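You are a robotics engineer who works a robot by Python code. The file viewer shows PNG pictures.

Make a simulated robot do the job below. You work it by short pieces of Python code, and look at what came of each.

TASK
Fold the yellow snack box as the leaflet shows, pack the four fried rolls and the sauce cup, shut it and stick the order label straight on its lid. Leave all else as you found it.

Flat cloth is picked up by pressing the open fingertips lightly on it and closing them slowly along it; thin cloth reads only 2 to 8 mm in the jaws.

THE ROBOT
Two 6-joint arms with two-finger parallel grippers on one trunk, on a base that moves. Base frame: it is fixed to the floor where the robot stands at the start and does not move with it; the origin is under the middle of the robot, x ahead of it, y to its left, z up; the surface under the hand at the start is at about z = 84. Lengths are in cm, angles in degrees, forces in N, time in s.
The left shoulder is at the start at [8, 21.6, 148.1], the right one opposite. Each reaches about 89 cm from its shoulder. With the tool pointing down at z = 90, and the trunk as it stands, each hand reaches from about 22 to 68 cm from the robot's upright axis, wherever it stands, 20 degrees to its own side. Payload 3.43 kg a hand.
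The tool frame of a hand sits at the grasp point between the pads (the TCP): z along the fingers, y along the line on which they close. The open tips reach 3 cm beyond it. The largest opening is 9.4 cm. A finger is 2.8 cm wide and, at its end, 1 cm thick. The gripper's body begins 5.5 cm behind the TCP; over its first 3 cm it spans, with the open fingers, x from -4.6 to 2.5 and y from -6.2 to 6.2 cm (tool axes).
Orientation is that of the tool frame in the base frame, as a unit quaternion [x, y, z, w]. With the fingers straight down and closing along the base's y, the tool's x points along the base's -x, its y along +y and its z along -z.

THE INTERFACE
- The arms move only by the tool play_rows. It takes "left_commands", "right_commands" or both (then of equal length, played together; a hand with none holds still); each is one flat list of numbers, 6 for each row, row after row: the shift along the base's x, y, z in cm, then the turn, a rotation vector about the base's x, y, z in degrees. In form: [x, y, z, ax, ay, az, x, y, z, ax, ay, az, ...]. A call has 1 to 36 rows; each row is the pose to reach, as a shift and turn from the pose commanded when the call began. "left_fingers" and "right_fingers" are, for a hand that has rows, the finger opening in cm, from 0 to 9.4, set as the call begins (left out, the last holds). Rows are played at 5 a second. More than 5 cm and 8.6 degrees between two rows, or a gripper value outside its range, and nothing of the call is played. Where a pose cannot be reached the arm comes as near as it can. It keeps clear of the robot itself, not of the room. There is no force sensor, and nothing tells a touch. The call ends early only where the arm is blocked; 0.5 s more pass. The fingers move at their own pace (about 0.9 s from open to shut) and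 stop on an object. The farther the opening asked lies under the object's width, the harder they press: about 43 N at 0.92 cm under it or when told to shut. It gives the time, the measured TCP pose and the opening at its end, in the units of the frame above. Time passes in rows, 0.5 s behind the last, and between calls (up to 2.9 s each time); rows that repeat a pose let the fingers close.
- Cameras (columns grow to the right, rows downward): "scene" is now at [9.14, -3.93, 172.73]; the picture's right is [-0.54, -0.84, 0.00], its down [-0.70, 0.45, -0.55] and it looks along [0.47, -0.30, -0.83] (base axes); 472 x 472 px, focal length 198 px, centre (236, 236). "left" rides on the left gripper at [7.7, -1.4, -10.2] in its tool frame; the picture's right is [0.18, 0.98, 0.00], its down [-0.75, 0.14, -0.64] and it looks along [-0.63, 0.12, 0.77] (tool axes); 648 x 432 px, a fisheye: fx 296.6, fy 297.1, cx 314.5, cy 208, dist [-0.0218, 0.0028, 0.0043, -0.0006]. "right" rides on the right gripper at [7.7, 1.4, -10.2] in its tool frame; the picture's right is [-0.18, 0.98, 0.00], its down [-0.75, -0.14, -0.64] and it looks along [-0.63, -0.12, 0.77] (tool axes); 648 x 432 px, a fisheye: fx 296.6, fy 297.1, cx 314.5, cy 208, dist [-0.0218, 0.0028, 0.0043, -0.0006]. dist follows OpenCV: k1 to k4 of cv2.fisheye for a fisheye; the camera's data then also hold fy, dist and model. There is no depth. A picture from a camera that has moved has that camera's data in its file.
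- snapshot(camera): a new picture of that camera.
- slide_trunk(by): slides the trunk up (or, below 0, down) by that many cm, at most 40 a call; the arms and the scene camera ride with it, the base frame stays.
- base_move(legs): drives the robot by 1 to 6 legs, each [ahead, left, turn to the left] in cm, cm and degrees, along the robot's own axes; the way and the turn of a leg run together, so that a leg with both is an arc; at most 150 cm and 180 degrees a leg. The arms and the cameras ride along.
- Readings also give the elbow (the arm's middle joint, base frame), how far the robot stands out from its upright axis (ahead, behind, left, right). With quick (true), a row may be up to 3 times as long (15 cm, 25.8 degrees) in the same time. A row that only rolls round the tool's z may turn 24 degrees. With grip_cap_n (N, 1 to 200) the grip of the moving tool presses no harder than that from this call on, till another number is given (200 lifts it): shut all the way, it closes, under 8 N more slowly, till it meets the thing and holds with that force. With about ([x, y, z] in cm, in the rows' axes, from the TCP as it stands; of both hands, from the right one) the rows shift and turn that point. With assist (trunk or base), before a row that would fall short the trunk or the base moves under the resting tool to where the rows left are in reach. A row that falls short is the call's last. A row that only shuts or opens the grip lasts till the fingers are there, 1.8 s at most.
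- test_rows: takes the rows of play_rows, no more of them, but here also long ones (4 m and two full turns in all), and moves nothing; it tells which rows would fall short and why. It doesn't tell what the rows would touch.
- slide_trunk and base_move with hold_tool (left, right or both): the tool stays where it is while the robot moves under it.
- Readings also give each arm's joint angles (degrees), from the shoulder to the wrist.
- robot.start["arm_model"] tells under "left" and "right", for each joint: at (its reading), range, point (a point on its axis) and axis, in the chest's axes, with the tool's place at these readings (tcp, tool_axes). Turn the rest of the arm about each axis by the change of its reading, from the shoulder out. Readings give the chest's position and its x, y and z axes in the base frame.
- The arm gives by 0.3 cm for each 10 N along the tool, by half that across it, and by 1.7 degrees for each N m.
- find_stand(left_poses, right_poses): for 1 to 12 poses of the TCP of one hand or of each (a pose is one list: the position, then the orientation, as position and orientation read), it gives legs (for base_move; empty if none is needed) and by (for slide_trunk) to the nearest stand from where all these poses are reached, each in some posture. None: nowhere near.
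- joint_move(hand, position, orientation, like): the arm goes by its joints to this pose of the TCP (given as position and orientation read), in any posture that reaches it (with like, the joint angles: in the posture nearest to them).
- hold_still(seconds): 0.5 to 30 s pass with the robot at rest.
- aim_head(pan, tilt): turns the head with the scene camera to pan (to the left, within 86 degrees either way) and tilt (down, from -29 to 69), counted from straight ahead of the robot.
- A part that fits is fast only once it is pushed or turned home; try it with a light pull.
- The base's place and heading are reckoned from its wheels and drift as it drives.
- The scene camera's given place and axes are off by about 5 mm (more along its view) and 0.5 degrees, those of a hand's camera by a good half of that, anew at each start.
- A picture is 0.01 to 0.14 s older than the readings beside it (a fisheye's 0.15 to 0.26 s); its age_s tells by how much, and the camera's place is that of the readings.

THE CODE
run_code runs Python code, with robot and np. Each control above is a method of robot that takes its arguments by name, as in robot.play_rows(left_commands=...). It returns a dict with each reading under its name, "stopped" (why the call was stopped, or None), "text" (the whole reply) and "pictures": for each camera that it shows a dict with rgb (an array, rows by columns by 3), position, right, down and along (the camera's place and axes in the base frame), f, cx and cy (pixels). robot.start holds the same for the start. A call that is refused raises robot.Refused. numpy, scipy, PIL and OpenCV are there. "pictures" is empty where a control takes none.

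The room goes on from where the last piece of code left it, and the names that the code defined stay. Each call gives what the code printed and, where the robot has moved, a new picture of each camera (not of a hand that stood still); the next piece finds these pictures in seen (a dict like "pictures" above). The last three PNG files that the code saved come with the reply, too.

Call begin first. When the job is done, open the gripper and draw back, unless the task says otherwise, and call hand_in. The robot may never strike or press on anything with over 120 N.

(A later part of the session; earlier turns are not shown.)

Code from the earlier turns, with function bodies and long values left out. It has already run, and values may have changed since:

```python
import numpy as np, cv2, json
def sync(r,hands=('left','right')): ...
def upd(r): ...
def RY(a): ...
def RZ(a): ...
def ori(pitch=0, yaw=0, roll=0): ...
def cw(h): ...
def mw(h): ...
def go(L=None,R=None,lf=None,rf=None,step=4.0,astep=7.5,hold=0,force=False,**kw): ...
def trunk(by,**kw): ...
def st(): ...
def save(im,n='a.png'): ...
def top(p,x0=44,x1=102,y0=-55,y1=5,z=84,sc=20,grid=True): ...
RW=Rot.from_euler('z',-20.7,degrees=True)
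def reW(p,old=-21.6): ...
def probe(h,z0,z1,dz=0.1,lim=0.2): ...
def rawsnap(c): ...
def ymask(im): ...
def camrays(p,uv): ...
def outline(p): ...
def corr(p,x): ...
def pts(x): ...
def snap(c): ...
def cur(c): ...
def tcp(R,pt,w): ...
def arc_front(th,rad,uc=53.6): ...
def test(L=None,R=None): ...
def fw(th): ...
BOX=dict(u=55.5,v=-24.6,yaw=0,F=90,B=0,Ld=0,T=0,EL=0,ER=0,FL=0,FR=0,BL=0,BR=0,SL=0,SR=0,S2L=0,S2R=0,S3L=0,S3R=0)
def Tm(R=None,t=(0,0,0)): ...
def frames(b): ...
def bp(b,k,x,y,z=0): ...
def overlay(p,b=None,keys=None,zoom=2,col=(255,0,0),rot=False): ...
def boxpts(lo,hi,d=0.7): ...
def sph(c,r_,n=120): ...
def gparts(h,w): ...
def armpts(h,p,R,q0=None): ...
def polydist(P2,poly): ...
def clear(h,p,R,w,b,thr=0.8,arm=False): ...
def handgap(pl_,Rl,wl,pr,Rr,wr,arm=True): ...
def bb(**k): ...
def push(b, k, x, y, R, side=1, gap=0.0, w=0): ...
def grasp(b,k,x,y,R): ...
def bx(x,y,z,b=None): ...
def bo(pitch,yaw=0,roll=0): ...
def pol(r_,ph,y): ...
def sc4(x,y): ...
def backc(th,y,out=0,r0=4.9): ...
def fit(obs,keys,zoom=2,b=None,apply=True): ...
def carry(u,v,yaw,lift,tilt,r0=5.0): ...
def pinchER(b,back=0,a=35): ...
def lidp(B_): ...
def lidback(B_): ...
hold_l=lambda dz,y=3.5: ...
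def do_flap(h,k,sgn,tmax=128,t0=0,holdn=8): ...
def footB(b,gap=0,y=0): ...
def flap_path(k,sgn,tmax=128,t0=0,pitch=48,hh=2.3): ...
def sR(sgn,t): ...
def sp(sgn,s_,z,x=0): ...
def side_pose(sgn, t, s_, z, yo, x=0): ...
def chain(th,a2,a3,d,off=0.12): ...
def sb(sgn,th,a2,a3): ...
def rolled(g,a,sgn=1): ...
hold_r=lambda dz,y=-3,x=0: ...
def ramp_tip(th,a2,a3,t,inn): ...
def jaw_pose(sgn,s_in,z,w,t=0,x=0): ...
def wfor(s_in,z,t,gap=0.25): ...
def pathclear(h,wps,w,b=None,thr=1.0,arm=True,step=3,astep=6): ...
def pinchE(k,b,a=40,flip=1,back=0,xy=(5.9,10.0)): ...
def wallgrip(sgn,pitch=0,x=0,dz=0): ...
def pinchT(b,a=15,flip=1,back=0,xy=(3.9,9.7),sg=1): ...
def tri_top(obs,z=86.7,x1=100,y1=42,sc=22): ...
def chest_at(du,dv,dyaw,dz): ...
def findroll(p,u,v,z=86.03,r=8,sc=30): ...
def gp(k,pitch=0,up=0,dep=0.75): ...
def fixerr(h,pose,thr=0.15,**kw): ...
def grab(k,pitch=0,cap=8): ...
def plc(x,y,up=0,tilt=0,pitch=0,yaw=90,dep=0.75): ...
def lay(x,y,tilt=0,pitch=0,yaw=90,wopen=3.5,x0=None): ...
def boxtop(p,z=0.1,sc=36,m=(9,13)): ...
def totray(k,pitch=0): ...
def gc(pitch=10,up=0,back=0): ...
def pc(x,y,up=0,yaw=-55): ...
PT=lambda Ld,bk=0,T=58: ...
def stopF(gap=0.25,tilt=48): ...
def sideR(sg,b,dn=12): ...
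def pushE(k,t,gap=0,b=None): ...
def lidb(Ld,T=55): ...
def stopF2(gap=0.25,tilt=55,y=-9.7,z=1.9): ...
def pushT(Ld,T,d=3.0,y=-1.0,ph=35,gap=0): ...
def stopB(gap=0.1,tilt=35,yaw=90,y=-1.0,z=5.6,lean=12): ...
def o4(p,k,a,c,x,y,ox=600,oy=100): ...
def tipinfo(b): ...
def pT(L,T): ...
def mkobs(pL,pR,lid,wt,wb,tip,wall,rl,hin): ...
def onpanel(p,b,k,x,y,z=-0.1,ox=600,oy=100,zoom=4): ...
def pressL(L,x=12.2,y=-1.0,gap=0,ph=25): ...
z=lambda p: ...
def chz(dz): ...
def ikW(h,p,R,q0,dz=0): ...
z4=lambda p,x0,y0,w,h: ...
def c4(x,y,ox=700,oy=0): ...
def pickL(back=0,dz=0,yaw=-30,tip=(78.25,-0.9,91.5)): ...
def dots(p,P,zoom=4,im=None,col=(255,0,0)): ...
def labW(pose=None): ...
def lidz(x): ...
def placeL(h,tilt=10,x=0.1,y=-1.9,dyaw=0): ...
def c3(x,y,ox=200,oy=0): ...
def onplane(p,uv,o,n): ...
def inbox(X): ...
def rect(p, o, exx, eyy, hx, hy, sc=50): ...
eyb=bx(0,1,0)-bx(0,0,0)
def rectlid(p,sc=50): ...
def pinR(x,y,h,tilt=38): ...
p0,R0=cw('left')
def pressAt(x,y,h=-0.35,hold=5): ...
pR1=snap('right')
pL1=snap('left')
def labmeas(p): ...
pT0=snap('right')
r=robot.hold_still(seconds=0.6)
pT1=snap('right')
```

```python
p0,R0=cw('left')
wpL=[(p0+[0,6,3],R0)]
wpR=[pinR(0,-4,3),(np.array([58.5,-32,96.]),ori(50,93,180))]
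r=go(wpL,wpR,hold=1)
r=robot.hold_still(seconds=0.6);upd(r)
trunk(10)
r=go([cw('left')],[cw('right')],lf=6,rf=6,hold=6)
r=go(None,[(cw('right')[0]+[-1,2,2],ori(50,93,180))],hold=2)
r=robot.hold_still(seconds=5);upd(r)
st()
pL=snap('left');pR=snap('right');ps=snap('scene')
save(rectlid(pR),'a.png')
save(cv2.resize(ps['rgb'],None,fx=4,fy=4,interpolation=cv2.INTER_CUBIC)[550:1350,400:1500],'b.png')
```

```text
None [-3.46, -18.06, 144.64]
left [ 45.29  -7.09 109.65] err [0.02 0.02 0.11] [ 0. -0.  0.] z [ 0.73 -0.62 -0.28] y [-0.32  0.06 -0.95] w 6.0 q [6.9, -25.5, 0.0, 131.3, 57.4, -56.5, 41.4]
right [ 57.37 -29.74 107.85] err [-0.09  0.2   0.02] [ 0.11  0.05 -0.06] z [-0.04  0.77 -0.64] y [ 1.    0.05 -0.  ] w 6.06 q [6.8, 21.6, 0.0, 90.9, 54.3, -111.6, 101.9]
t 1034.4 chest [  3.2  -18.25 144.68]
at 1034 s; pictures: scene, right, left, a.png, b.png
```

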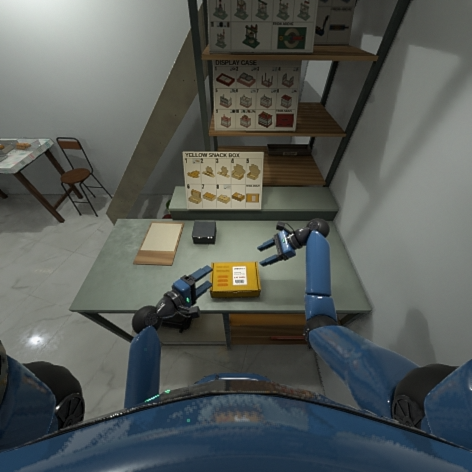

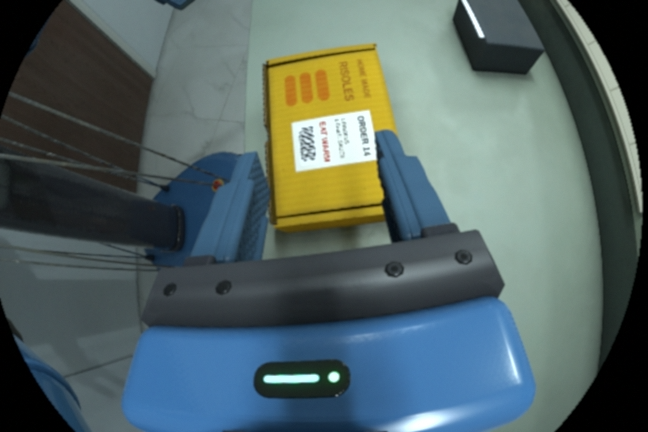

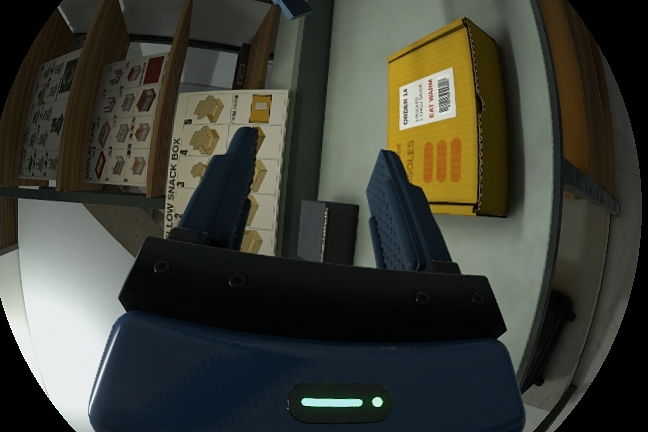

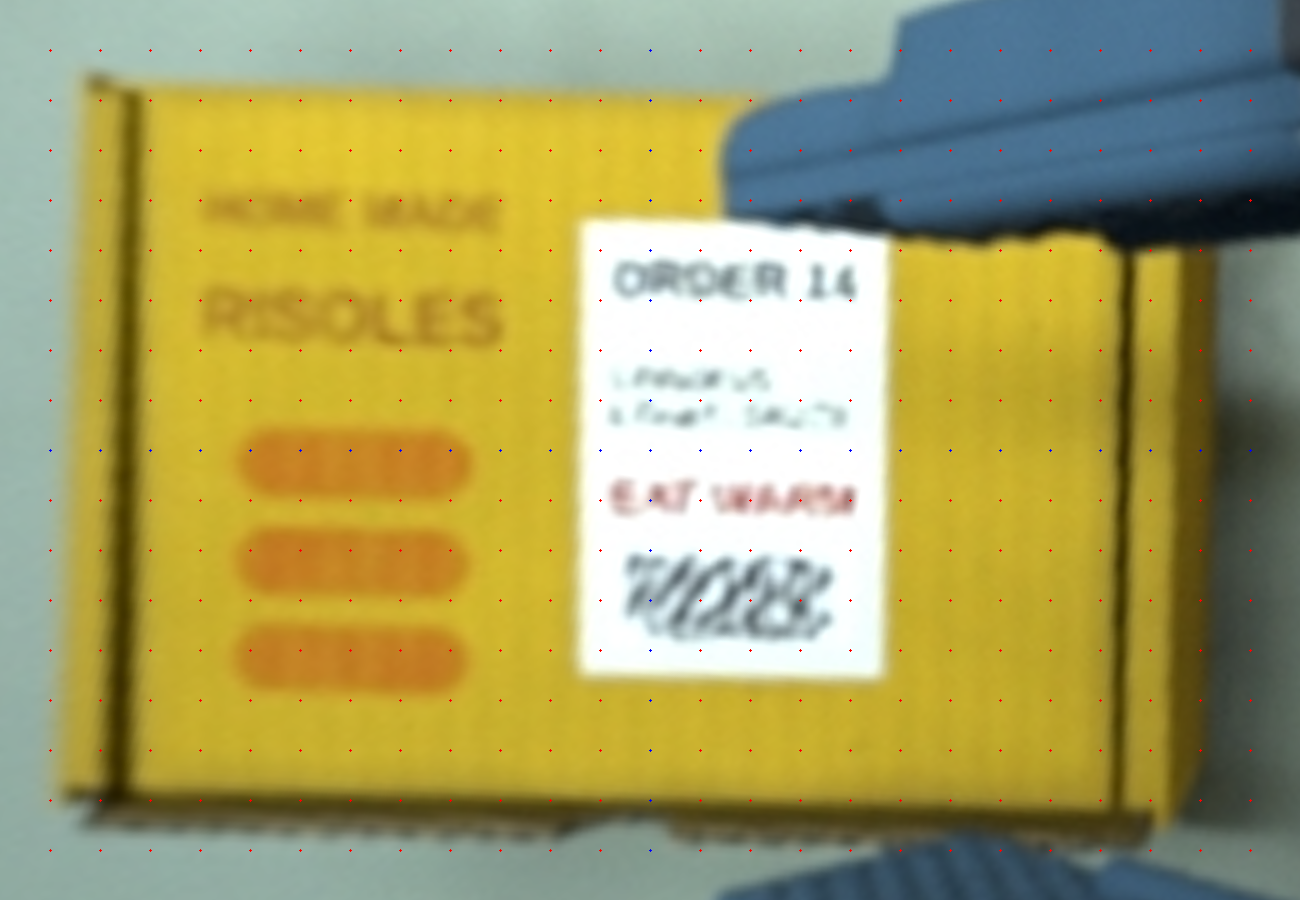

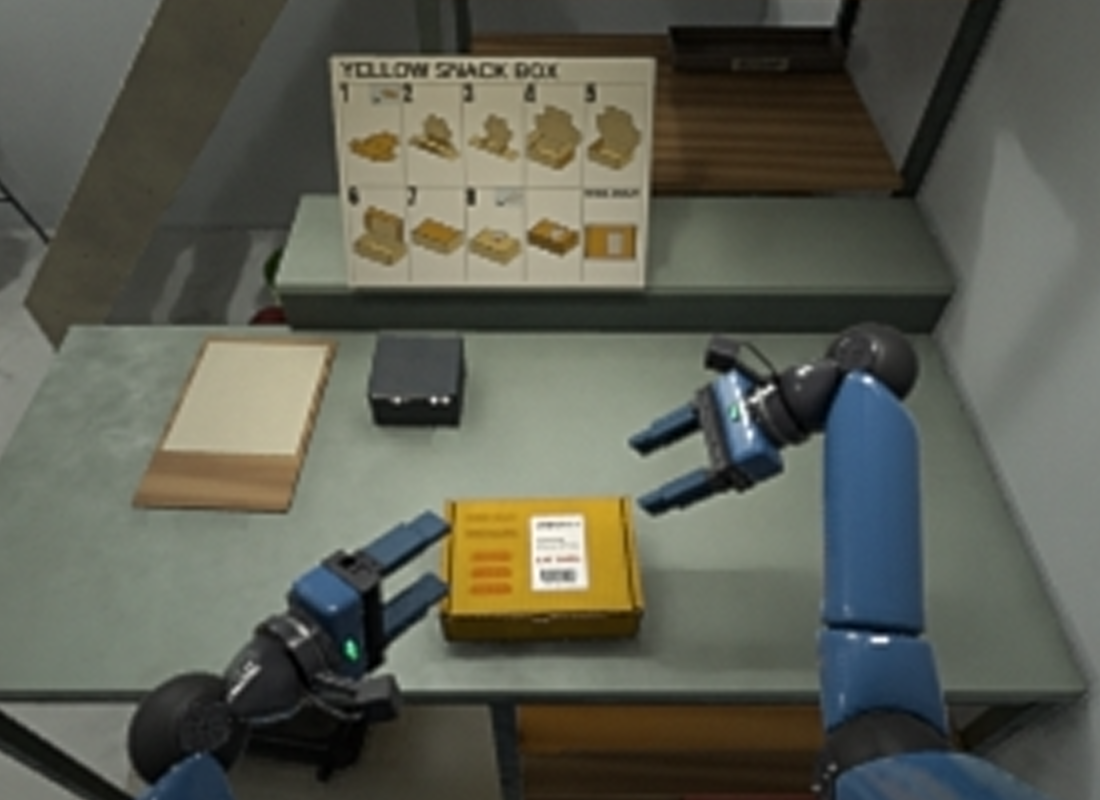

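```python
r=go([(cw('left')[0]+[0,12,0],cw('left')[1])],[(cw('right')[0]+[0,-10,-2],cw('right')[1])],hold=2)
r=robot.hold_still(seconds=10);upd(r)
ps=snap('scene')
p0=dict(robot.start['pictures']['scene'])
for k in('position','right','down','along'): p0[k]=RW.inv().apply(np.array(p0[k],float))
save(np.vstack([top(p0,40,125,-70,50,84,9),top(ps,40,125,-70,50,84,9)]),'a.png')
save(cv2.resize(ps['rgb'],None,fx=8,fy=8,interpolation=cv2.INTER_CUBIC)[1950:2500,1550:2250],'b.png')
```

```text
0 [  11.   22.    0.   89.   54. -114.   98.] 0.0
1 [  15.   23.    0.   86.   54. -115.   94.] 0.24
2 [  19.   23.    0.   83.   54. -115.   90.] 0.91
3 [  19.   23.    0.   83.   54. -115.   90.] 0.91
4 [  19.   23.    0.   83.   54. -115.   90.] 0.91
Traceback (most recent call last):
  File "code220", line 1, in <module>
    r=go([(cw('left')[0]+[0,12,0],cw('left')[1])],[(cw('right')[0]+[0,-10,-2],cw('right')[1])],hold=2)
  File "code7", line 28, in go
    check(h,x,show=True);raise RuntimeError('unreachable %s %.2f jump %.0f'%(h,e,j))
                         ^^^^^^^^^^^^^^^^^^^^^^^^^^^^^^^^^^^^^^^^^^^^^^^^^^^^^^^^^^^
RuntimeError: unreachable right 0.91 jump 4
at 1034 s; pictures: none, as the robot has not moved
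```

```python
r=go([(cw('left')[0]+[0,12,0],cw('left')[1])],[(cw('right')[0]+[2,-10,-6],cw('right')[1])],hold=2)
r=robot.hold_still(seconds=10);upd(r)
st()
ps=snap('scene')
p0=dict(robot.start['pictures']['scene'])
for k in('position','right','down','along'): p0[k]=RW.inv().apply(np.array(p0[k],float))
save(np.vstack([top(p0,40,125,-70,50,84,9),top(ps,40,125,-70,50,84,9)]),'a.png')
save(cv2.resize(ps['rgb'],None,fx=8,fy=8,interpolation=cv2.INTER_CUBIC)[1950:2500,1550:2250],'b.png')
```

```text
NOTE left hand out of reach, approached as far as the arm can row 2 (row 2: the arm would meet the robot's body; short by 1.8 cm and 0.0 degrees)
STOPPED None
Traceback (most recent call last):
  File "code221", line 1, in <module>
    r=go([(cw('left')[0]+[0,12,0],cw('left')[1])],[(cw('right')[0]+[2,-10,-6],cw('right')[1])],hold=2)
  File "code7", line 29, in go
    return play(a,b,lf,rf,**kw)
  File "code5", line 21, in play
    raise RuntimeError('stopped: '+r['text'][:400])
RuntimeError: stopped: time: 1035.7
left_position: [42.36, -17.17, 109.41]
left_orientation: [-0.262, 0.757, -0.59, 0.103]
left_grip_width: 6.0
left_joint angles: [23.4, -22.3, 0.0, 129.1, 65.4, -70.9, 34.0]
left_elbow: [1.2, -1.39, 109.83]
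left hand out of reach, approached as far as the arm can: row 2 (row 2: the arm would meet the robot's body; short by 1.8 cm and 0.0 degrees)
right_position: [42.15, -54.92, 103.46]
at 1036 s; pictures: scene, right, left
```

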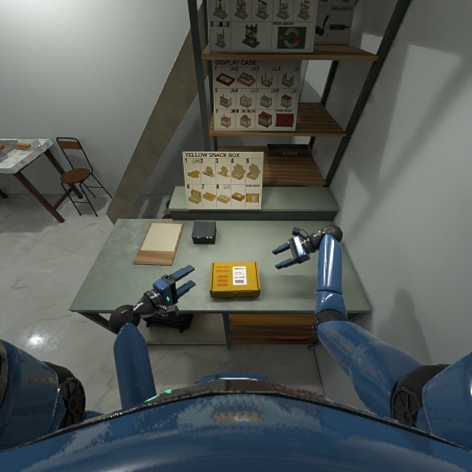

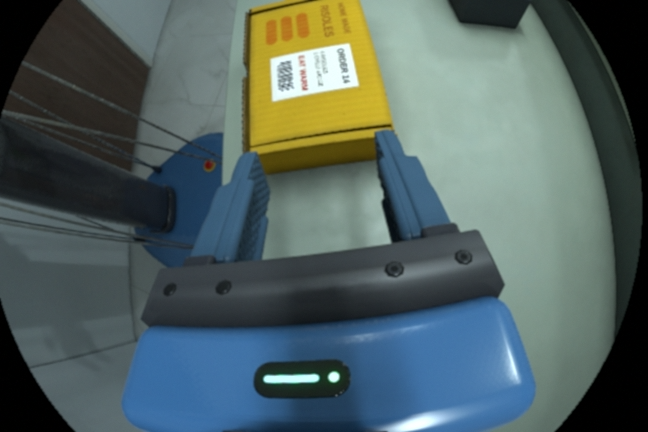

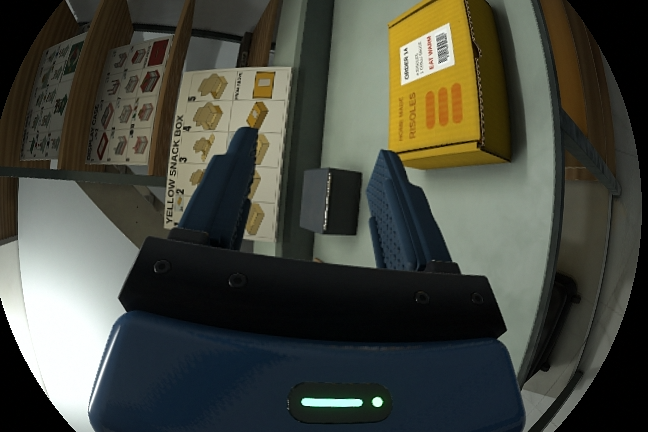

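```python
r=robot.hold_still(seconds=0.6);upd(r);sync(r)
r=go([(cw('left')[0]+[7,1,0],cw('left')[1]),(cw('left')[0]+[10,5,0],cw('left')[1])],None,hold=2)
r=robot.hold_still(seconds=10);upd(r)
st()
ps=snap('scene')
p0=dict(robot.start['pictures']['scene'])
for k in('position','right','down','along'): p0[k]=RW.inv().apply(np.array(p0[k],float))
save(np.vstack([top(p0,40,125,-70,50,84,9),top(ps,40,125,-70,50,84,9)]),'a.png')
save(cv2.resize(ps['rgb'],None,fx=8,fy=8,interpolation=cv2.INTER_CUBIC)[1950:2500,1550:2250],'b.png')
```

```text
left [ 55.47   4.17 109.59] err [-0.2   0.22  0.17] [-0. -0.  0.] z [ 0.73 -0.62 -0.28] y [-0.32  0.06 -0.95] w 6.0 q [24.8, -4.1, 0.0, 113.7, 65.2, -73.3, 36.2]
right [ 58.92 -36.39 103.58] err [0.1  0.05 0.09] [0. 0. 0.] z [-0.04  0.77 -0.64] y [ 1.    0.05 -0.  ] w 6.06 q [14.1, 24.4, 0.0, 78.5, 51.9, -111.5, 89.2]
t 1047.9 chest [  3.17 -18.16 144.58]
at 1048 s; pictures: scene, left, a.png, b.png
```

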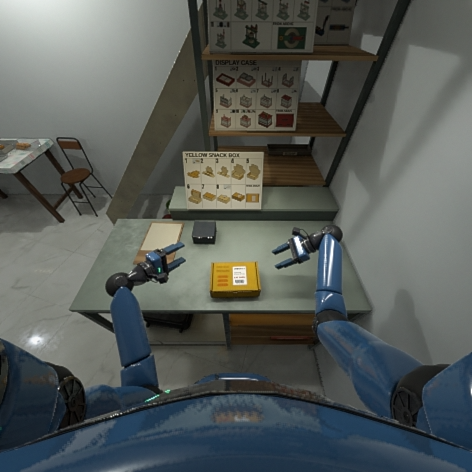

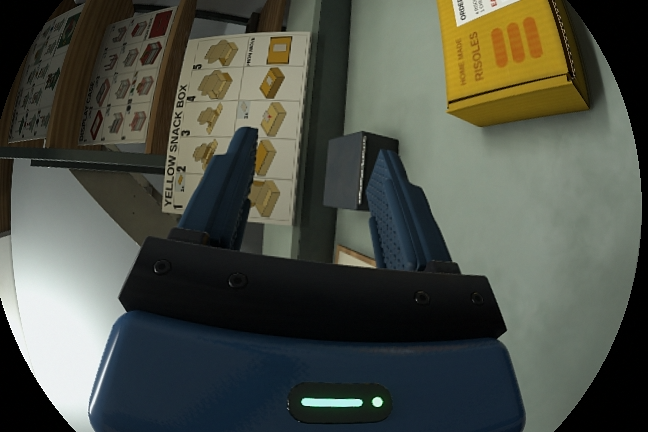

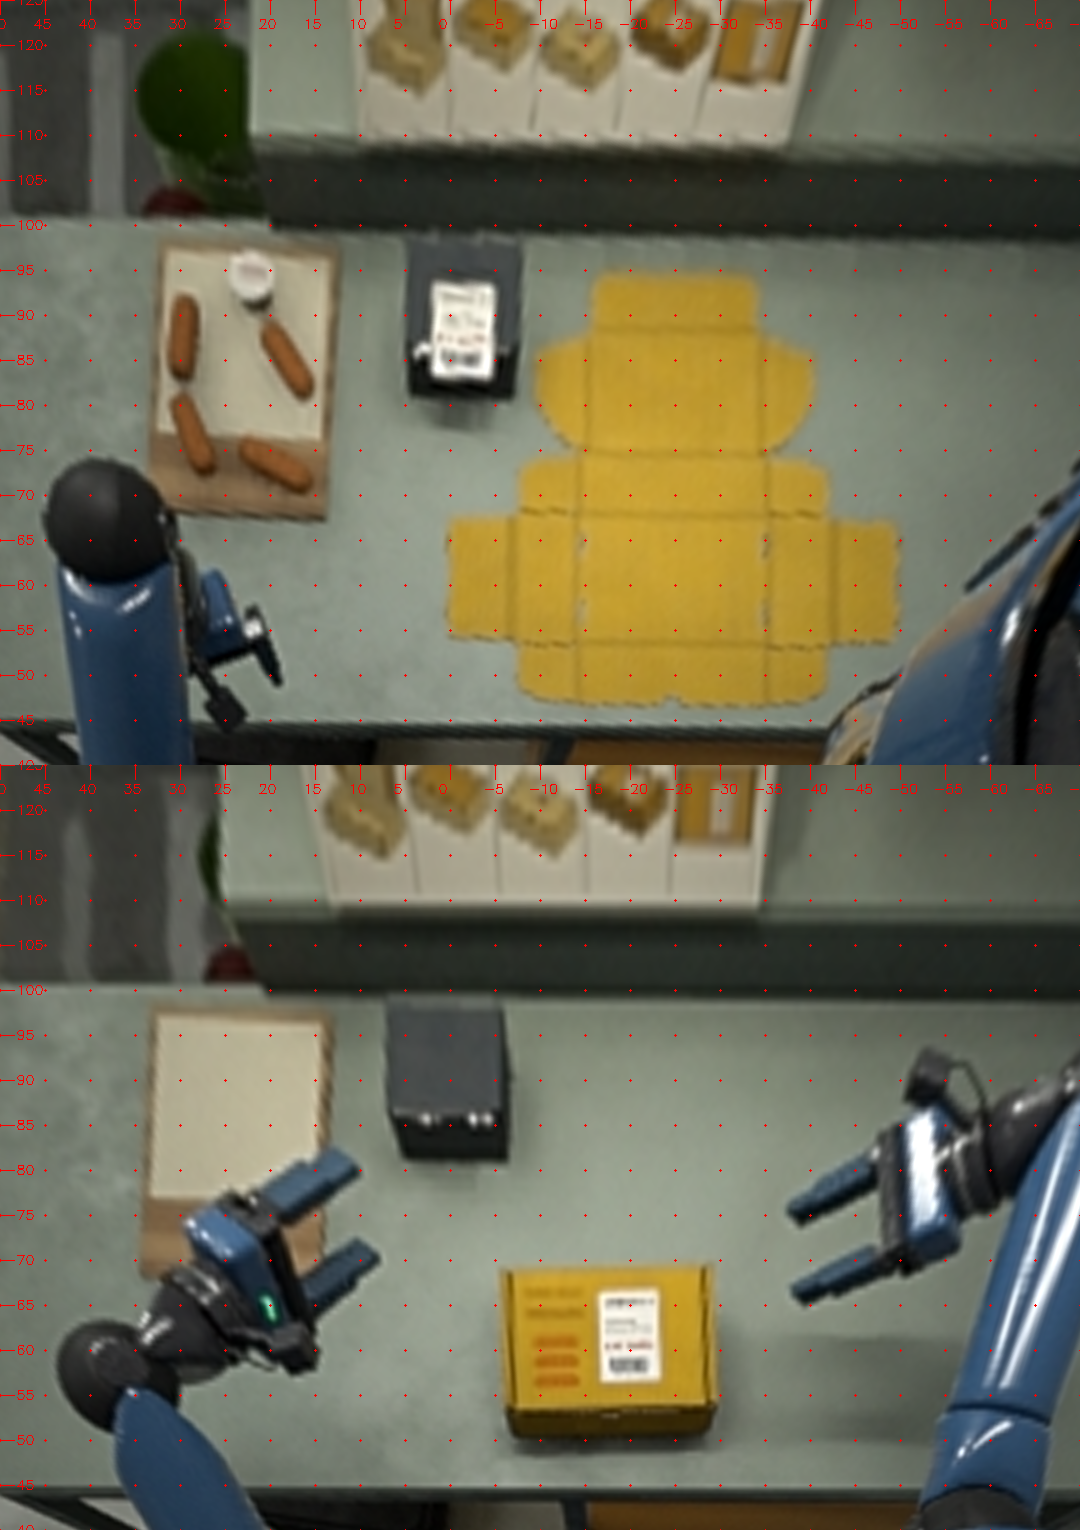

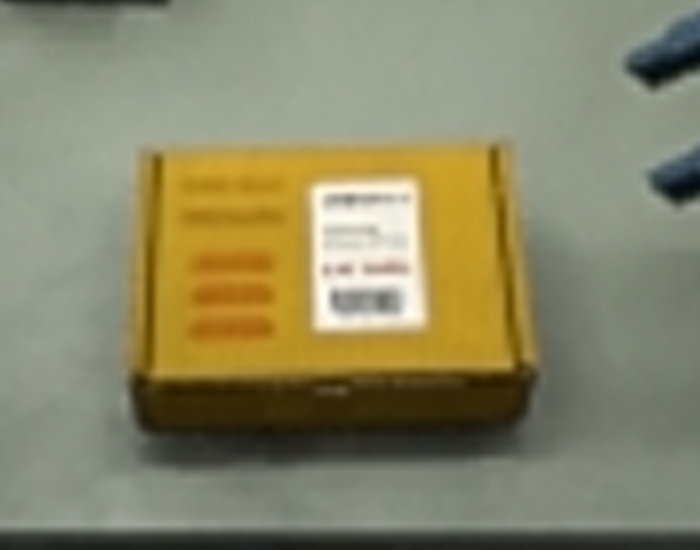

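Request:
hand_in()

```text
Handed in.
```

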